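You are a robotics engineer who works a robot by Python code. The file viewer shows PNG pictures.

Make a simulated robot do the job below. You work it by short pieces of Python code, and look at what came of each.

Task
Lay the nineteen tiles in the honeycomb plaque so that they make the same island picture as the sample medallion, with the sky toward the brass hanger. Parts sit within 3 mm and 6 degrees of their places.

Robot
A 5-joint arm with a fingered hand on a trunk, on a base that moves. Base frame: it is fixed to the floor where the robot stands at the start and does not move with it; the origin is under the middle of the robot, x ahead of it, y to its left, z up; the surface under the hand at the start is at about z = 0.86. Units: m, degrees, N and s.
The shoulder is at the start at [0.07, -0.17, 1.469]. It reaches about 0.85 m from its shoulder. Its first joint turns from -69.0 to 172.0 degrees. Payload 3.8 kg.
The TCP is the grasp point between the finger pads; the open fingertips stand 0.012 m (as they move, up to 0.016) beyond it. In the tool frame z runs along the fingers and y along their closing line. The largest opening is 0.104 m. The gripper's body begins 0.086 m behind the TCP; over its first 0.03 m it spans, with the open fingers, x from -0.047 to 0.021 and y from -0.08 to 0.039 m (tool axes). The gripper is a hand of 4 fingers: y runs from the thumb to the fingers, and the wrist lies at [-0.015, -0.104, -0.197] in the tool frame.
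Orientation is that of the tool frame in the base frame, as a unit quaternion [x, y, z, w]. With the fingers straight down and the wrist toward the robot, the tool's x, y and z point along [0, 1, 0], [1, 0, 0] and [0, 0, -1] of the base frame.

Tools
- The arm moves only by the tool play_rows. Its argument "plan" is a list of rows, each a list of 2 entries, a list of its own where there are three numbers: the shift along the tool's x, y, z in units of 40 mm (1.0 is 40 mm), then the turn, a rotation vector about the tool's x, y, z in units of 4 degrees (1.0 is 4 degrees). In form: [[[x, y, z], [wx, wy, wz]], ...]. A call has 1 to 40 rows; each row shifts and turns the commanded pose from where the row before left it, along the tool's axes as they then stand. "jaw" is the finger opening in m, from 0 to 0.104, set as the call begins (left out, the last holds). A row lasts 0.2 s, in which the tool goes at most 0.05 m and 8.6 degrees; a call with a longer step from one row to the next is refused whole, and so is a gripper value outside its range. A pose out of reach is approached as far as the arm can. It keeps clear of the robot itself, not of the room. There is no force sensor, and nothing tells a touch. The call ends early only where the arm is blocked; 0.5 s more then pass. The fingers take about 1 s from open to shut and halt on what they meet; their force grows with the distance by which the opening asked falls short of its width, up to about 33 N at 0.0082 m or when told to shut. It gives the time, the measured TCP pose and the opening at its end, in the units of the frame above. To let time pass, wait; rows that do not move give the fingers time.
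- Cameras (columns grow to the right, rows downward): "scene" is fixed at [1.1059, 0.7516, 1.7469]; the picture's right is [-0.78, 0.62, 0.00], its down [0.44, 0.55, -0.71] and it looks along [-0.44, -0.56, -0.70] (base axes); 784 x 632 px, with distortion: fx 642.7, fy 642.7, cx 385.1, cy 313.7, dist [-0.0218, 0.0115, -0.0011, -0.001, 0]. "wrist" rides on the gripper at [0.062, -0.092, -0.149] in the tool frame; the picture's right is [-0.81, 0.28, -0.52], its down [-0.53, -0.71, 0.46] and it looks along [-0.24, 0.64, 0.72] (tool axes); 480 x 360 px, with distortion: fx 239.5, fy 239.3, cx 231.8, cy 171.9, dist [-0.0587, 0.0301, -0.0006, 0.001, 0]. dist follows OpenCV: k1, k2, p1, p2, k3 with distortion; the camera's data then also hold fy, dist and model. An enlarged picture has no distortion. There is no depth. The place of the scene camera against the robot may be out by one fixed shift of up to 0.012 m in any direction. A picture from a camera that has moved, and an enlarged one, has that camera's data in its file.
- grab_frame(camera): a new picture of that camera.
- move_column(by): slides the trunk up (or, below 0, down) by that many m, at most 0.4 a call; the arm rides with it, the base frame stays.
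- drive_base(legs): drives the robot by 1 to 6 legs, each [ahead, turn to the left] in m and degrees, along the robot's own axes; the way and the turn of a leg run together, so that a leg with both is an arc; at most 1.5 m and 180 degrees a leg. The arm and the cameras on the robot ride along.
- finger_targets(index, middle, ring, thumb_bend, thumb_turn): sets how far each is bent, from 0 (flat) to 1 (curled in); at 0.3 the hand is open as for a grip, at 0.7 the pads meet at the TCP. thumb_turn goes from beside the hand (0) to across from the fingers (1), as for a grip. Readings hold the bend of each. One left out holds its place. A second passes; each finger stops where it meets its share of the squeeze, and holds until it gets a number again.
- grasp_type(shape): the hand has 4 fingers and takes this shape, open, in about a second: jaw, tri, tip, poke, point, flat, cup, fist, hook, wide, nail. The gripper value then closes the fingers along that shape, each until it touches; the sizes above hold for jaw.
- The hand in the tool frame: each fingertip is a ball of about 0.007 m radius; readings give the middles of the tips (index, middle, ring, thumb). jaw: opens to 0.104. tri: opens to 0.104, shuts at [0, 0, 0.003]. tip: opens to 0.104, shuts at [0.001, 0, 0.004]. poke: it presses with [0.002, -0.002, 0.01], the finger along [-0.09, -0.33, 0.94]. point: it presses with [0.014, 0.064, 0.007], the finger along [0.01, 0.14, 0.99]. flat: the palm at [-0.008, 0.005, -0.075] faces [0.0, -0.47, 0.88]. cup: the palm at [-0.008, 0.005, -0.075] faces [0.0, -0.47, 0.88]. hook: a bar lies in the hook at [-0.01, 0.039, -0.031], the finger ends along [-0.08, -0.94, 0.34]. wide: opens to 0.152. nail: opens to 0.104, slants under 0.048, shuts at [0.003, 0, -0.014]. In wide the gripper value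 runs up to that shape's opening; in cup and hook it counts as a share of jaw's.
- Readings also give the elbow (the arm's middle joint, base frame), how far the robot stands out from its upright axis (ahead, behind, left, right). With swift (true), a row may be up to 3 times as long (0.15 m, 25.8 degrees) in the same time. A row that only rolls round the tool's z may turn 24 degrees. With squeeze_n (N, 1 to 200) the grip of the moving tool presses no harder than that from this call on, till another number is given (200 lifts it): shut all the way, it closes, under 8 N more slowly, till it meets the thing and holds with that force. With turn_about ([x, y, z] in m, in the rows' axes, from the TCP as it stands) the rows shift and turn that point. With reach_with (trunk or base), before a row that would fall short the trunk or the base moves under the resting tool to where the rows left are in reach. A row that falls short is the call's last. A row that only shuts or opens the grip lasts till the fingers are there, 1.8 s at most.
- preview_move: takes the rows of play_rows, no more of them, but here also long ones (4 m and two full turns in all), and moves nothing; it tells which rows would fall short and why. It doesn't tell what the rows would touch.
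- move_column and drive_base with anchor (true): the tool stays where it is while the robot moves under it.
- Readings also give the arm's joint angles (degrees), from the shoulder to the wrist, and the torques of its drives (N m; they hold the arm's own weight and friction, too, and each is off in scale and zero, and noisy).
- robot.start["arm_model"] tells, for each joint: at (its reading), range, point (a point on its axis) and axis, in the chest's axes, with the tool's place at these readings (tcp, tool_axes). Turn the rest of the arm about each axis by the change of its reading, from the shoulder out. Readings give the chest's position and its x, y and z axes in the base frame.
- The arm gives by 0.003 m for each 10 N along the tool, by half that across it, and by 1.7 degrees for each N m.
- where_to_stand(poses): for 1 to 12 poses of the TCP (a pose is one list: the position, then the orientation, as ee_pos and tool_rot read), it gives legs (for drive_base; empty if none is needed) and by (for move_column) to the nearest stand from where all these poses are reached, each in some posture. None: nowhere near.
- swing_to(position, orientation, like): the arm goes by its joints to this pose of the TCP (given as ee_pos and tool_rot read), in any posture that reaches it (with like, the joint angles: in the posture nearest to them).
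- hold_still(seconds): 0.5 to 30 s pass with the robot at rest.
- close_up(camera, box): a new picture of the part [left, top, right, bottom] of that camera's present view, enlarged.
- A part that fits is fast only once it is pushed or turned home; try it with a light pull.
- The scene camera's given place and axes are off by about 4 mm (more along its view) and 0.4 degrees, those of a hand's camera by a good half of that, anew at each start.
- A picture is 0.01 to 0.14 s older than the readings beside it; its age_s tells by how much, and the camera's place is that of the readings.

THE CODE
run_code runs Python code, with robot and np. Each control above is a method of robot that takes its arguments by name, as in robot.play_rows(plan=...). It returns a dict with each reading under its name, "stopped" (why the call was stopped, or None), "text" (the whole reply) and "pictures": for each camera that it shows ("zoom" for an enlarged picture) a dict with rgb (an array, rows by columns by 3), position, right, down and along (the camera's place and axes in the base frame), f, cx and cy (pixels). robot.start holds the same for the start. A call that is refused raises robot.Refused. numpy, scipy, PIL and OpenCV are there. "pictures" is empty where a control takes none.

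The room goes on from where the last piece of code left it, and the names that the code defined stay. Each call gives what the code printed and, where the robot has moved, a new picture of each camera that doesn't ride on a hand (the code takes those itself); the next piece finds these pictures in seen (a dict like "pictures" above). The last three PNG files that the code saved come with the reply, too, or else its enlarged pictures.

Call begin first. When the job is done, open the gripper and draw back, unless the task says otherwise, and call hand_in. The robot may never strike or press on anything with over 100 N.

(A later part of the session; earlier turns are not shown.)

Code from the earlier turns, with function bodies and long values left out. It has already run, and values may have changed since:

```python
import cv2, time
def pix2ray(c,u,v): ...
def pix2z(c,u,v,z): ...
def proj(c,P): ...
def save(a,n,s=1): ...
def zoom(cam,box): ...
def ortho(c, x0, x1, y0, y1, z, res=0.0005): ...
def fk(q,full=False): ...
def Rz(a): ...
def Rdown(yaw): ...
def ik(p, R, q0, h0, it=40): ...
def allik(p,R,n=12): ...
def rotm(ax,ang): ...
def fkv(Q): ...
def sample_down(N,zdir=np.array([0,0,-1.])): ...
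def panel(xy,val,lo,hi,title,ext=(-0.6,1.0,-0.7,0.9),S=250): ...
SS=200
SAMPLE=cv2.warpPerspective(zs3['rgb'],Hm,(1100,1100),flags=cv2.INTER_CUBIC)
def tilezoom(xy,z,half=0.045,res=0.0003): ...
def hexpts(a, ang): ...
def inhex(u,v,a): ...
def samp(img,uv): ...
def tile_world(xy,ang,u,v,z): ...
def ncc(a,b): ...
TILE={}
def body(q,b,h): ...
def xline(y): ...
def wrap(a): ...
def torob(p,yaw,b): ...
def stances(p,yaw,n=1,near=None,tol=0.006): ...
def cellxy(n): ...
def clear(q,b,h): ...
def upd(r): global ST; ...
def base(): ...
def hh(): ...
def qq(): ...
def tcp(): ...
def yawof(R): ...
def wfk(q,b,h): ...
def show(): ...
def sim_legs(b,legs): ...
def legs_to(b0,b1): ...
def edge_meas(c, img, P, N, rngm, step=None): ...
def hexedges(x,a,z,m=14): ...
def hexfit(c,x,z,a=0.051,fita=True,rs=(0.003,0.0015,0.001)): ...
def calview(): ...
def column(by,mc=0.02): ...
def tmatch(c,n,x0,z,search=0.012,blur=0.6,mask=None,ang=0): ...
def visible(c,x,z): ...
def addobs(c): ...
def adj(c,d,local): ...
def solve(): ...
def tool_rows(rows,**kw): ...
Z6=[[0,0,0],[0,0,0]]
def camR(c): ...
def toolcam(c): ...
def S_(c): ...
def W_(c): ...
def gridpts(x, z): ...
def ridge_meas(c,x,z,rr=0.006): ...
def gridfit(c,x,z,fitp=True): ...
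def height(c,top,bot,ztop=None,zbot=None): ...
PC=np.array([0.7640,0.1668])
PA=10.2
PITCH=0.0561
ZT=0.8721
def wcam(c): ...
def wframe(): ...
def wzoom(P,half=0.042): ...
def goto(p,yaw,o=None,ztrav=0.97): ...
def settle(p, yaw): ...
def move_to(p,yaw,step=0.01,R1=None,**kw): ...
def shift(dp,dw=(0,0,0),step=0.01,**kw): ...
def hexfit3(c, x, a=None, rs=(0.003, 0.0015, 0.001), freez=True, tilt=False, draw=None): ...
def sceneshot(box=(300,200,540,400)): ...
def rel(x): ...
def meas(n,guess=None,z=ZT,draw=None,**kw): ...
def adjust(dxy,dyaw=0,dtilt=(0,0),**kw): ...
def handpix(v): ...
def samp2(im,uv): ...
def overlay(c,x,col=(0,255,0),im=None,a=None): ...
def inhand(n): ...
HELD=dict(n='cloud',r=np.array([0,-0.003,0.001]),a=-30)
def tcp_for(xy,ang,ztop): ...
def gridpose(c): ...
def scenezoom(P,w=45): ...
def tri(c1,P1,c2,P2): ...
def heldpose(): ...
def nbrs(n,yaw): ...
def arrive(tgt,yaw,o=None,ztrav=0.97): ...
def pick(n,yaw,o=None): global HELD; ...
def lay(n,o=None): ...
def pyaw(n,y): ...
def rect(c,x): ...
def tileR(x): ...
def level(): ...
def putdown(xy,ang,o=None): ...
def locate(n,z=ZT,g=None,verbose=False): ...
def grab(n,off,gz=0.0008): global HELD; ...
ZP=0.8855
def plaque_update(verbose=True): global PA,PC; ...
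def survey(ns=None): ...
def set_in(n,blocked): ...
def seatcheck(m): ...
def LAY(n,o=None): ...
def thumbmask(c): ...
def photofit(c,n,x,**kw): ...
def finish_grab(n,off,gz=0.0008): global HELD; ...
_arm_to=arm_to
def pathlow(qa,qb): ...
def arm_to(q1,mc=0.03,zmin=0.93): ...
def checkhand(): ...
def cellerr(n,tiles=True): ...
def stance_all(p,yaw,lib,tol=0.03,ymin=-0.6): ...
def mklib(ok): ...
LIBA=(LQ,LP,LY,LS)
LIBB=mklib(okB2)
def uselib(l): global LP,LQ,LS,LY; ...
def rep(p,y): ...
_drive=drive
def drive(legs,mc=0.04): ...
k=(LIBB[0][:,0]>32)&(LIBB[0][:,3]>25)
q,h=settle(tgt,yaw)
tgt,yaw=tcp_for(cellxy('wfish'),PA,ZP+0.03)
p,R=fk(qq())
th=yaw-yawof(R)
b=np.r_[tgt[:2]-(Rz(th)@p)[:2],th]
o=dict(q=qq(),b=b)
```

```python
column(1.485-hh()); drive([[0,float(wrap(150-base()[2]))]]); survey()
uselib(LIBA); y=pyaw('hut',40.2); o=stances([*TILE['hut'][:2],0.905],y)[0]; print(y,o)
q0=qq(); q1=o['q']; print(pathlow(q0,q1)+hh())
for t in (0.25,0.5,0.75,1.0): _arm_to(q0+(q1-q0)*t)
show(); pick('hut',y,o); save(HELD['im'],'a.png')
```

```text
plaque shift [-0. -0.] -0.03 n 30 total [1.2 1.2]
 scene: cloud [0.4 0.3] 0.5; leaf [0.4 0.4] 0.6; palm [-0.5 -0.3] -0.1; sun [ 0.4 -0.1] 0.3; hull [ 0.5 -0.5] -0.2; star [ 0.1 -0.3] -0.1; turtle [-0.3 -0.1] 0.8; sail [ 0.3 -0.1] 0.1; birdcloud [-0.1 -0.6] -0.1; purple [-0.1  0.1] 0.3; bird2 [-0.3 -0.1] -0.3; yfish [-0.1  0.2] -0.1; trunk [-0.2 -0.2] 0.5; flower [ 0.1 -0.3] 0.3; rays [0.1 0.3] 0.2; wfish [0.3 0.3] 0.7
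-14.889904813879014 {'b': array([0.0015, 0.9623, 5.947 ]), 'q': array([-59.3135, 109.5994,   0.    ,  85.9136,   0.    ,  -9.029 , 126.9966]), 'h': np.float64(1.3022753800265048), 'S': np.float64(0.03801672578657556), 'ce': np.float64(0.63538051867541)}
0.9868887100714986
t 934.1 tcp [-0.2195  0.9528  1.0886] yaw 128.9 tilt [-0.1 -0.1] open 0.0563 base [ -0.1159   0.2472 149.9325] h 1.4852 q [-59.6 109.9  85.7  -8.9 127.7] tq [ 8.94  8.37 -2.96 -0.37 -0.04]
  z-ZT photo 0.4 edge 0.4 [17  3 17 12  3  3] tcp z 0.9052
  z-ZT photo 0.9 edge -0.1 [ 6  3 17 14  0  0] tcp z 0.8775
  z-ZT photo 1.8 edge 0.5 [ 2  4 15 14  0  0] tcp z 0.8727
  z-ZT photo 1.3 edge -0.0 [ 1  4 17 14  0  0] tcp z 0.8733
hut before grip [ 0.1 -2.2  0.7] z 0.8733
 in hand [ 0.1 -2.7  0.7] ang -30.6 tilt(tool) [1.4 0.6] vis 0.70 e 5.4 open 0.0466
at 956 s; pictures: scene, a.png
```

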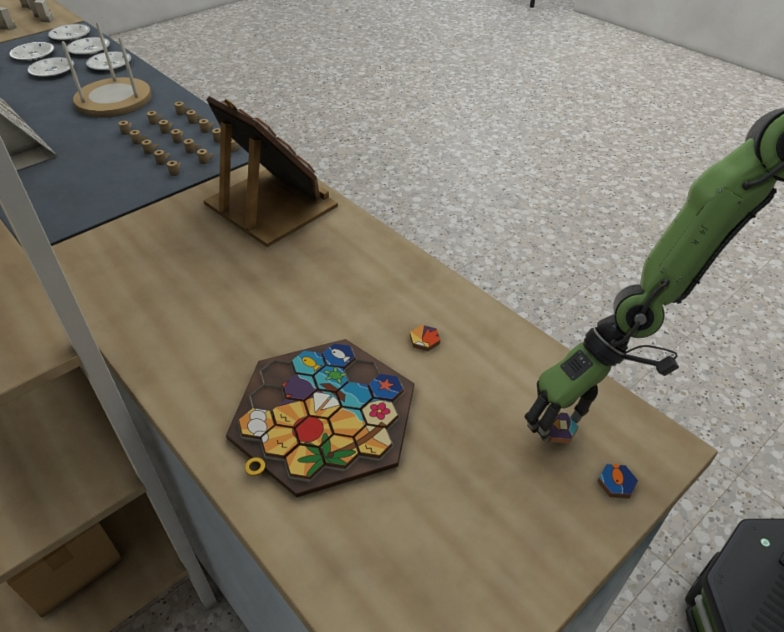

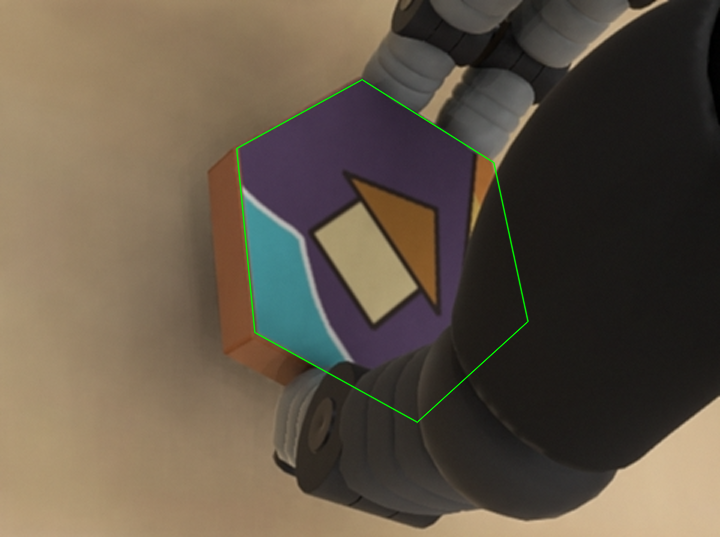

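```python
_drive2=drive
def drive(legs,mc=0.04):
    if len(legs)==3 and abs(legs[1][0])>0.3 and legs[0][0]==0:
        goal=sim_legs(base(),legs)[-1]; assert min(clear(qq(),b,hh())[0] for b in sim_legs(base(),legs))>mc
        _drive(legs[:1],mc); return _drive2(legs_to(base(),goal),mc)
    return _drive2(legs,mc)
LAY('hut')
pick('volcano',pyaw('volcano',40.2)); survey(); save(HELD['im'],'a.png')
```

```text
in hand [-0.5 -2.2  0.7] ang -30.4 tilt(tool) [1.9 0.8] vis 0.69 e 4.9 open 0.0462 
 cell-tile mm [ -1.4   0.7 -30.4] deg -0.1 | e [-0.6  0.6  0.3] yfish [-0.6  0.7] purple [-0.5  0.6] turtle [-0.6  0.9] sail [-0.4  0.8] 
 cell-tile mm [  0.5   0.3 -29. ] deg -0.1 | e [-0.2  0.4  0.1] yfish [-0.2  0.4] purple [-0.1  0.3] turtle [-0.1  0.5] sail [-0.1  0.4] 
 cell-tile mm [  0.1  -0.2 -11.8] deg -0.1 | e [-0.7  1.1  0.8] yfish [-0.5  1.3] purple [-0.3  1.3] turtle [-0.5  1.7] sail [-0.1  1.8] 
 cell-tile mm [-0.1  0.2 -5.3] deg -0.1 | e [0.2 1.7 1. ] yfish [0.6 2. ] purple [0.8 2. ] turtle [0.5 2.4] sail [0.9 2.5] 
hut LAID blocked [] off [-0.5  0.8] -0.5 tilt [ 0.9 -0.5] e 4.1
  z-ZT photo 0.7 edge 0.4 [14 17 15 13  2 18] tcp z 0.9035
  z-ZT photo -1.2 edge -1.6 [16 17  8 15  0  1] tcp z 0.8764
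  z-ZT photo 1.0 edge 1.0 [16 17  9 15  0  1] tcp z 0.873
  z-ZT photo -0.9 edge -1.3 [16 17  8 15  0  1] tcp z 0.8724
volcano before grip [ 0.3 -0.5  1.2] z 0.8724
 in hand [ 0.6 -2.4  1.2] ang -30.9 tilt(tool) [-0.4  0.7] vis 0.73 e 4.9 open 0.0463 
 plaque: too few ridges
 scene: cloud [0.4 0.3] 0.5; leaf [0.4 0.4] 0.6; palm [-0.5 -0.3] -0.1; sun [ 0.4 -0.1] 0.3; hull [ 0.5 -0.5] -0.2; star [ 0.1 -0.3] -0.0; turtle [-0.3 -0.1] 0.8; sail [ 0.3 -0.1] 0.2; birdcloud [-0.1 -0.6] -0.1; purple [-0.1  0.1] 0.3; bird2 [-0.3 -0.1] -0.2; yfish [-0.1  0.2] -0.1; trunk [-0.2 -0.2] 0.5; flower [ 0.1 -0.3] 0.3; rays [0.1 0.3] 0.2; wfish [0.3 0.3] 0.7; hut [-0.3 -0.4] -0.4
at 997 s; pictures: scene, lay_hut.png, a.png
```

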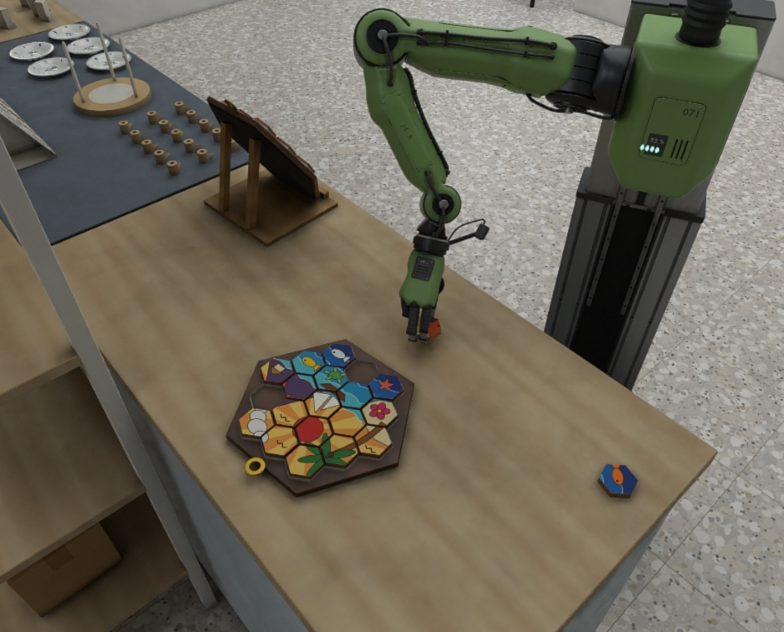

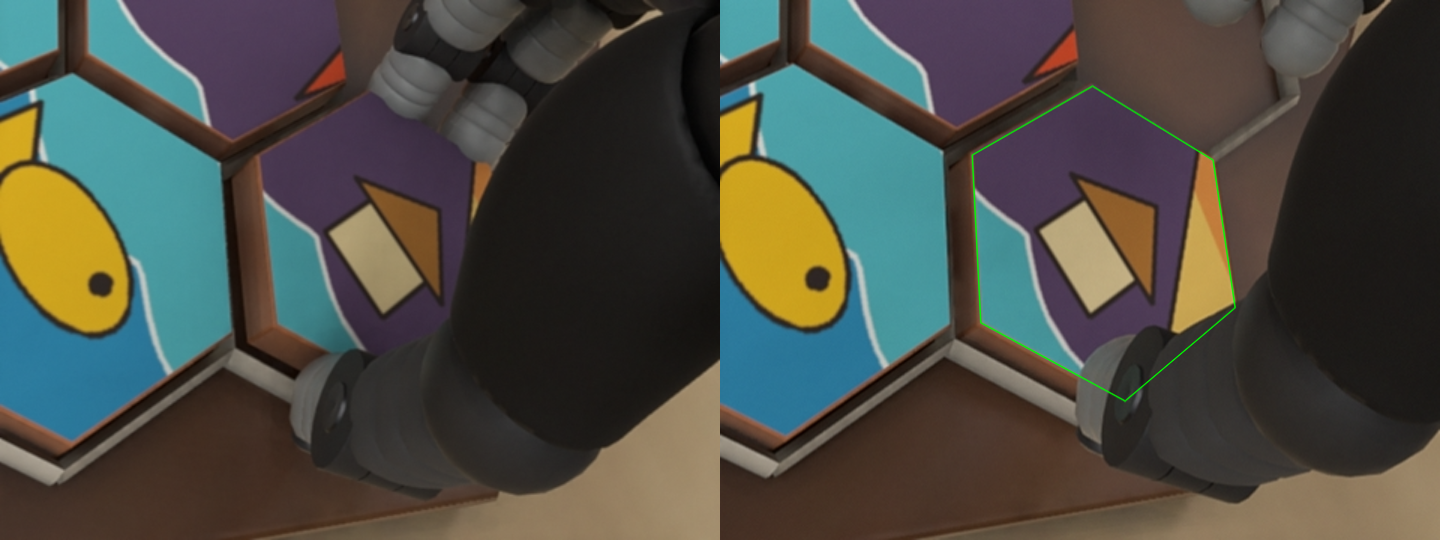

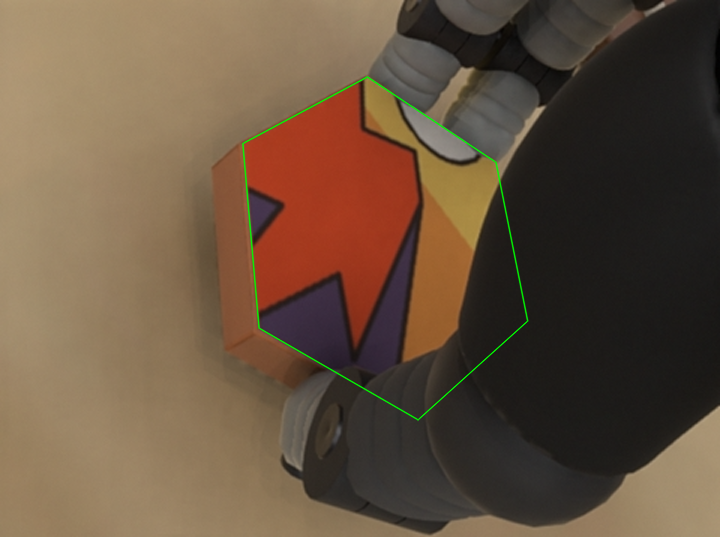

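```python
LAY('volcano')
pick('ofish',pyaw('ofish',40.2)); survey(); save(HELD['im'],'a.png')
```

```text
in hand [ 0.2 -2.3  1.2] ang -30.5 tilt(tool) [ 0.5 -0.4] vis 0.74 e 5.0 open 0.0465 
 cell-tile mm [ -2.3  -0.8 -29.7] deg -0.4 | e [-1.6  1.1  1.3] purple [-1.3  1.2] bird2 [-0.8  1.5] sail [-1.3  1.8] sun [-1.   2.1] 
 cell-tile mm [ -0.6   0.7 -28.5] deg -0.0 | e [0.1 0.9 0.7] purple [0.3 1. ] bird2 [0.6 1.2] sail [0.3 1.3] sun [0.4 1.4] 
 cell-tile mm [ -0.5   0.6 -15.4] deg -0.0 | e [-0.7  0.4  1.1] purple [-0.4  0.5] bird2 [0.1 0.9] sail [-0.4  1. ] sun [-0.2  1.3] 
 cell-tile mm [ -0.4   0.7 -12.1] deg -0.0 | e [-1.3  1.1  2. ] purple [-0.8  1.4] bird2 [0. 2.] sail [-0.8  2.2] sun [-0.3  2.7] 
volcano LAID blocked ['cloud', 'hut'] off [-1.3  1. ] 0.0 tilt [ 0.2 -0.1] e 2.9
  z-ZT photo 2.2 edge 0.6 [15 18 18 13  0 17] tcp z 0.9059
  z-ZT photo 1.0 edge -0.6 [14 18 18 15  0  2] tcp z 0.8768
  z-ZT photo 1.7 edge 0.4 [ 5 18 18 15  0  1] tcp z 0.8736
ofish before grip [ 0.4 -1.5  0.9] z 0.8736
 in hand [ 0.3 -2.7  0.9] ang -30.7 tilt(tool) [2.9 0.7] vis 0.73 e 4.6 open 0.0455 
 plaque: too few ridges
 scene: cloud [0.4 0.3] 0.5; leaf [0.4 0.4] 0.6; palm [-0.5 -0.3] -0.1; sun [ 0.4 -0.1] 0.3; hull [ 0.5 -0.5] -0.2; star [ 0.1 -0.3] -0.1; turtle [-0.3 -0.1] 0.8; sail [ 0.3 -0.1] 0.1; birdcloud [-0.1 -0.6] -0.0; purple [-0.1  0.1] 0.3; bird2 [-0.3 -0.1] -0.2; yfish [-0.1  0.2] -0.1; trunk [-0.2 -0.2] 0.5; flower [ 0.1 -0.3] 0.3; rays [0.1 0.3] 0.2; wfish [0.3 0.3] 0.7; hut [-0.3 -0.4] -0.5; volcano [-0.4  0.3] 0.0
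at 1038 s; pictures: scene, lay_volcano.png, a.png
```

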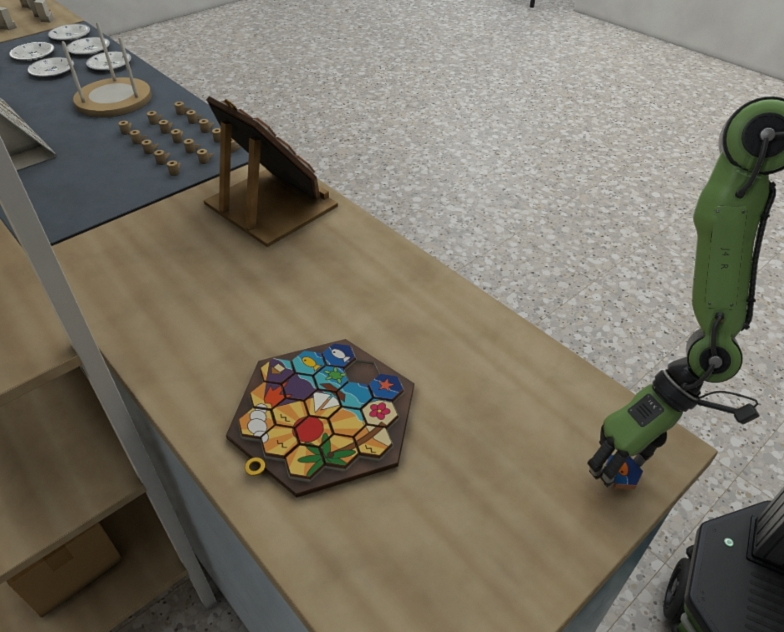

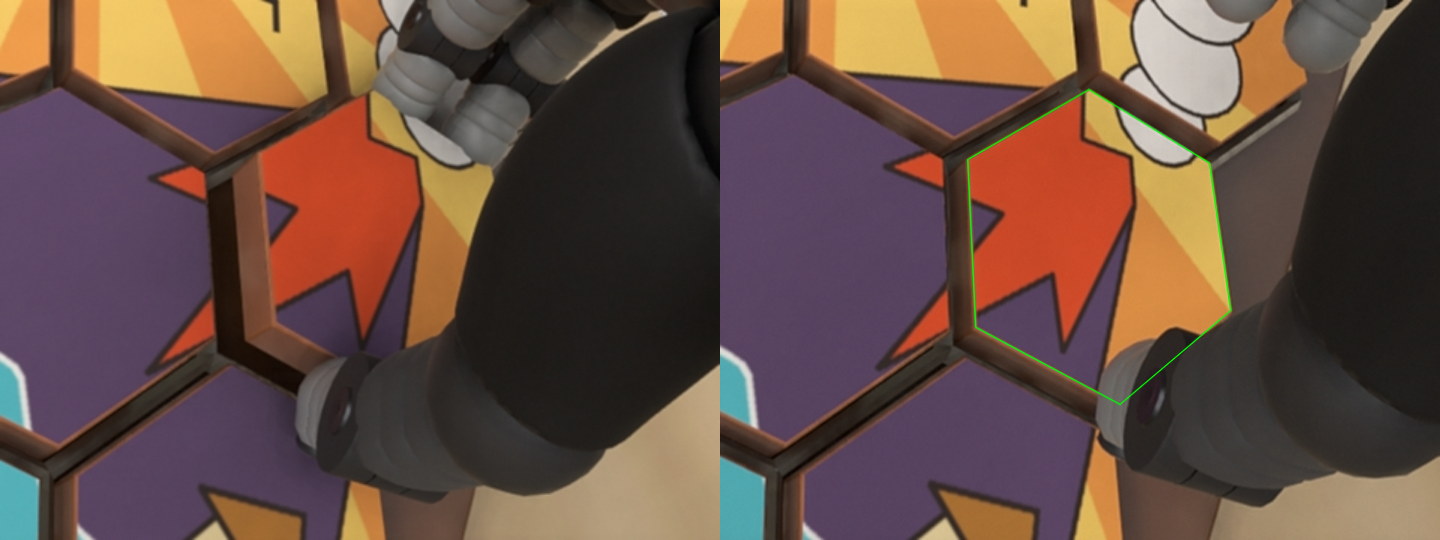

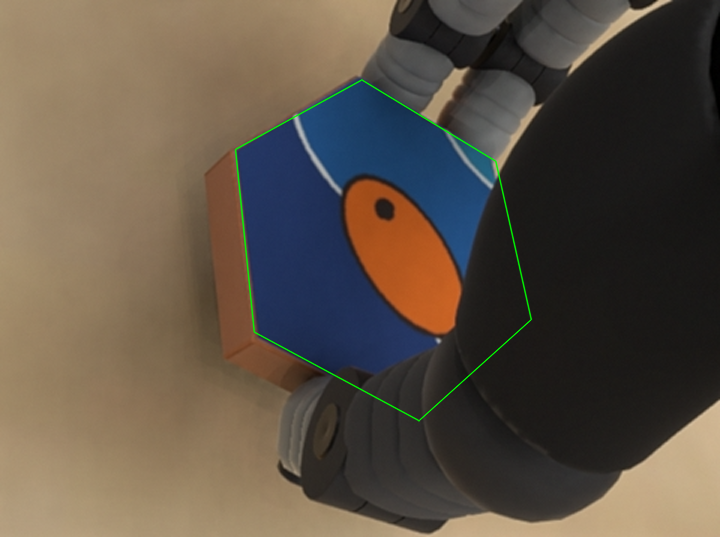

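```python
LAY('ofish')
column(min(1.485-hh(),0.15)); tool_rows([Z6],jaw=0.104)
wv=wframe()
drive([[-0.35,0]] if base()[2]<45 else [[0,float(wrap(30-base()[2]))],[-0.45,0]],mc=0.05); show()
survey()
c=S_(zoom('scene',[210,320,430,510]))
gg=(np.arange(1100)-550)/SS*PITCH; U,V=np.meshgrid(gg,-gg)
uv=proj(c,tile_world(PC,PA,U.ravel(),V.ravel(),ZP)).reshape(1100,1100,2).astype(np.float32)
fin=cv2.remap(c['rgb'],uv[...,0],uv[...,1],cv2.INTER_CUBIC)
save(np.hstack([SAMPLE,fin]),'cmp.png',0.8); save(c['rgb'],'fin.png',1.4)
```

```text
in hand [-0.2 -2.1  0.9] ang -31.6 tilt(tool) [4.3 1.5] vis 0.73 e 4.6 open 0.0465 
 cell-tile mm [ -0.3   0.3 -30.2] deg 0.9 | e [-0.4  0.6 -0.5] star [-0.6  0.4] flower [-0.7  0.3] trunk [-1.   0.2] 
 cell-tile mm [ -0.4   0.6 -35.3] deg 0.2 | e [-0.2  1.7  0. ] star [-0.1  1.7] flower [-0.1  1.7] trunk [-0.3  1.7] 
 cell-tile mm [  0.6   0.2 -16.7] deg 0.3 | e [1.  0.5 0.8] star [1.5 0.9] flower [1.7 1.1] trunk [1.8 1.2] 
 cell-tile mm [  0.5   1.  -12.8] deg 0.3 | e [-0.6  0.5  0.4] star [-0.4  0.7] trunk [-0.2  1. ] 
ofish LAID blocked ['hull'] off [0.4 0.7] 0.0 tilt [ 0.9 -1.5] e 3.0
t 1070.1 tcp [ 0.3914 -0.0687  1.0814] yaw 41.7 tilt [-2.   4.4] open 0.097 base [-0.2538  0.0822 38.3403] h 1.4833 q [-50.9  97.6  86.1   9.7  97.8] tq [ 6.9   9.61 -2.07 -0.01 -0.03]
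 plaque: too few ridges
 scene: cloud [0.4 0.3] 0.5; leaf [0.4 0.4] 0.6; palm [-0.5 -0.3] -0.1; sun [ 0.4 -0.1] 0.3; hull [ 0.5 -0.5] -0.2; star [ 0.1 -0.3] -0.1; turtle [-0.3 -0.1] 0.8; sail [ 0.3 -0.1] 0.1; birdcloud [-0.1 -0.6] -0.1; purple [-0.1  0. ] 0.3; bird2 [-0.3 -0.1] -0.2; yfish [-0.1  0.2] -0.1; trunk [-0.2 -0.2] 0.5; flower [ 0.1 -0.3] 0.4; rays [0.1 0.3] 0.2; wfish [0.3 0.3] 0.7; hut [-0.3 -0.4] -0.5; volcano [-0.4  0.3] 0.0; ofish [0.5 0.3] 0.7
at 1072 s; pictures: scene, lay_ofish.png, cmp.png, fin.png
```

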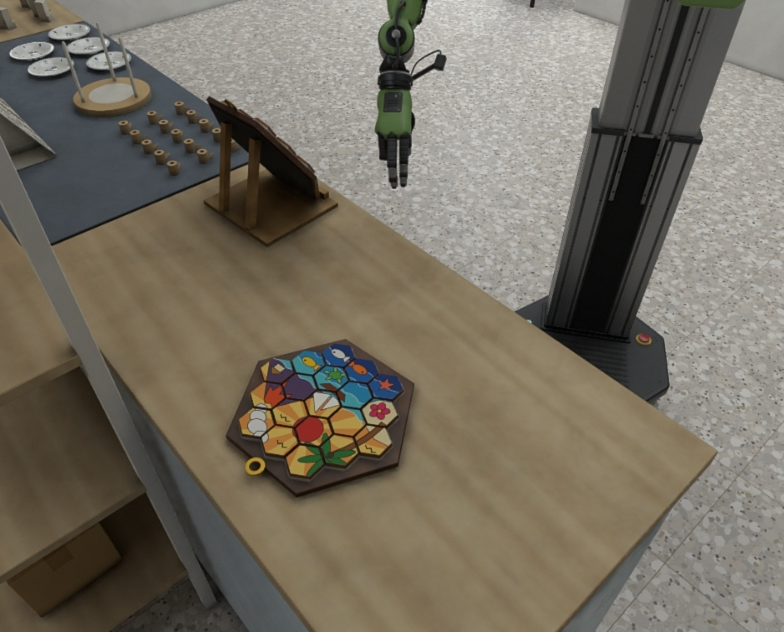

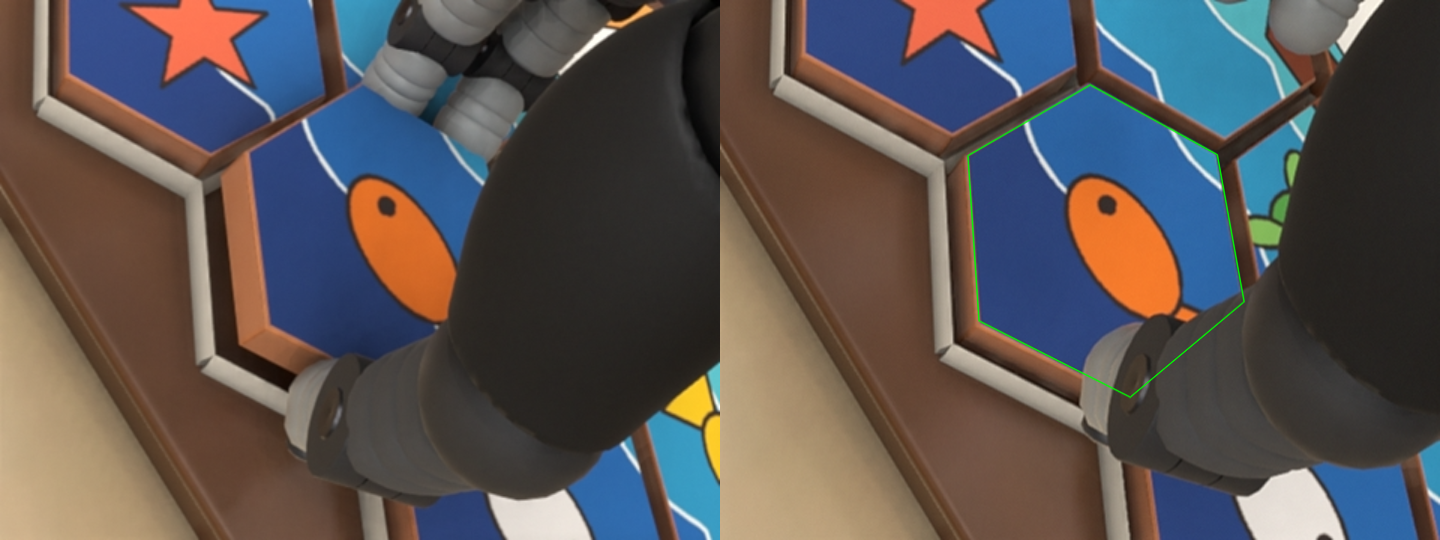

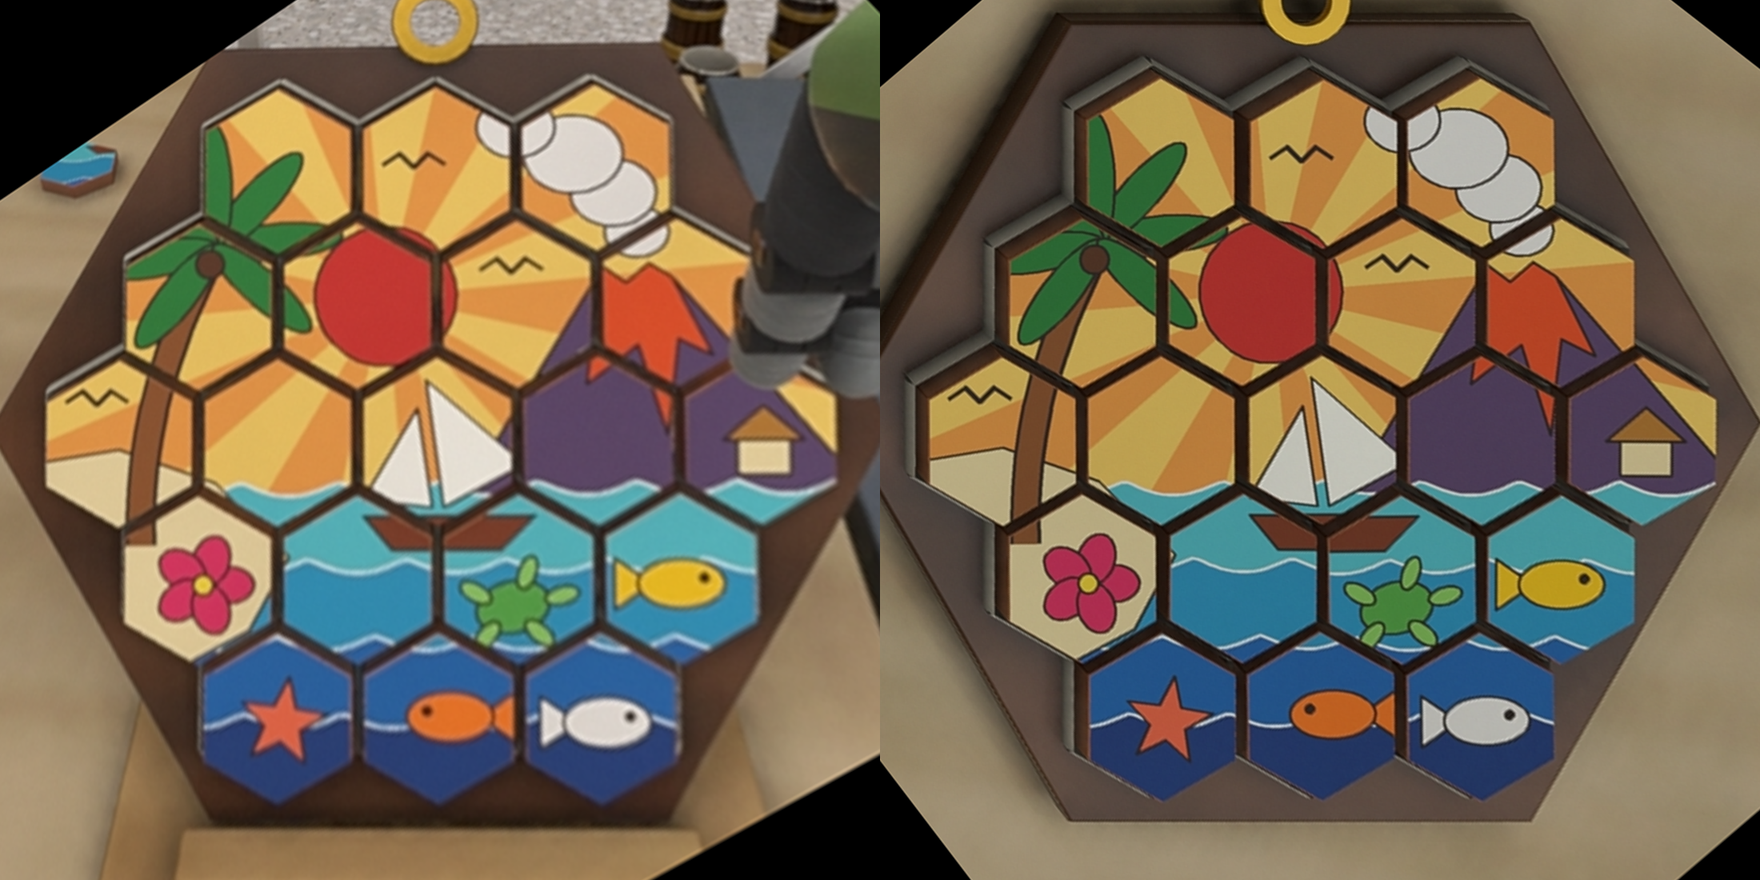

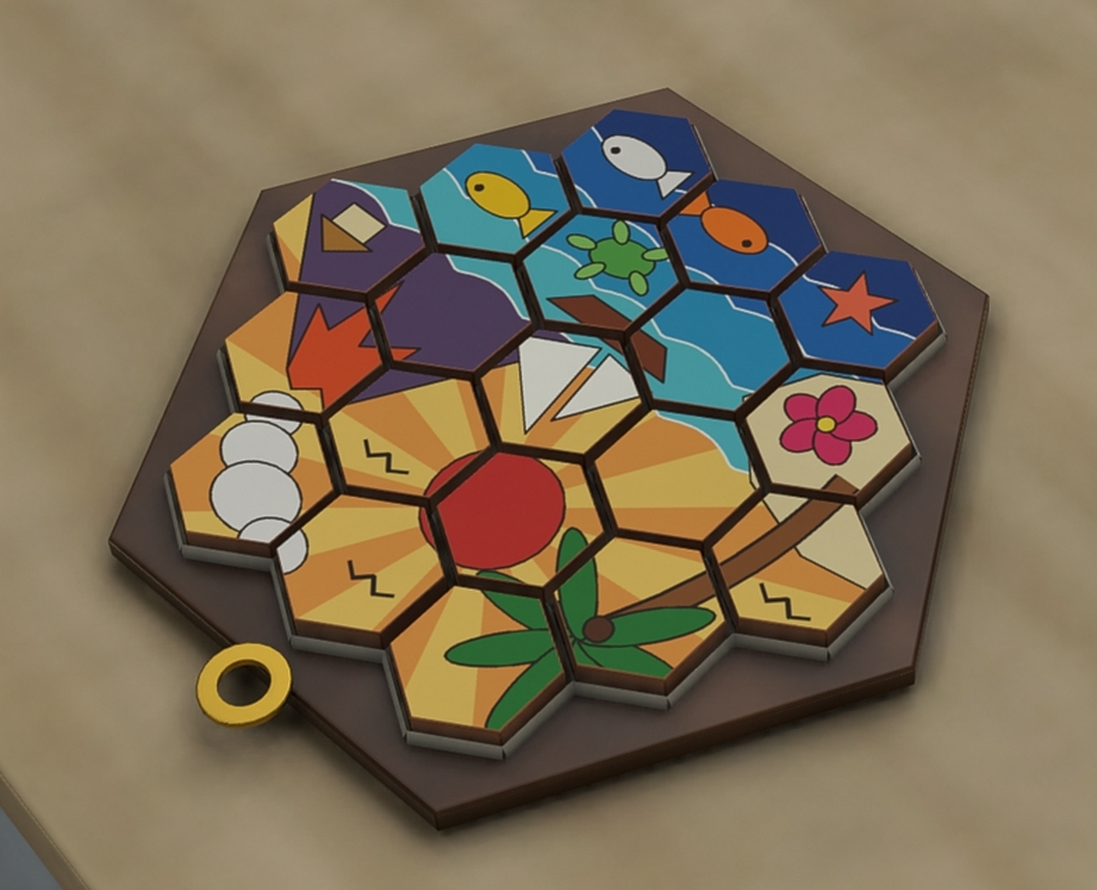

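Request:
hand_in()

```text
Handed in.
```

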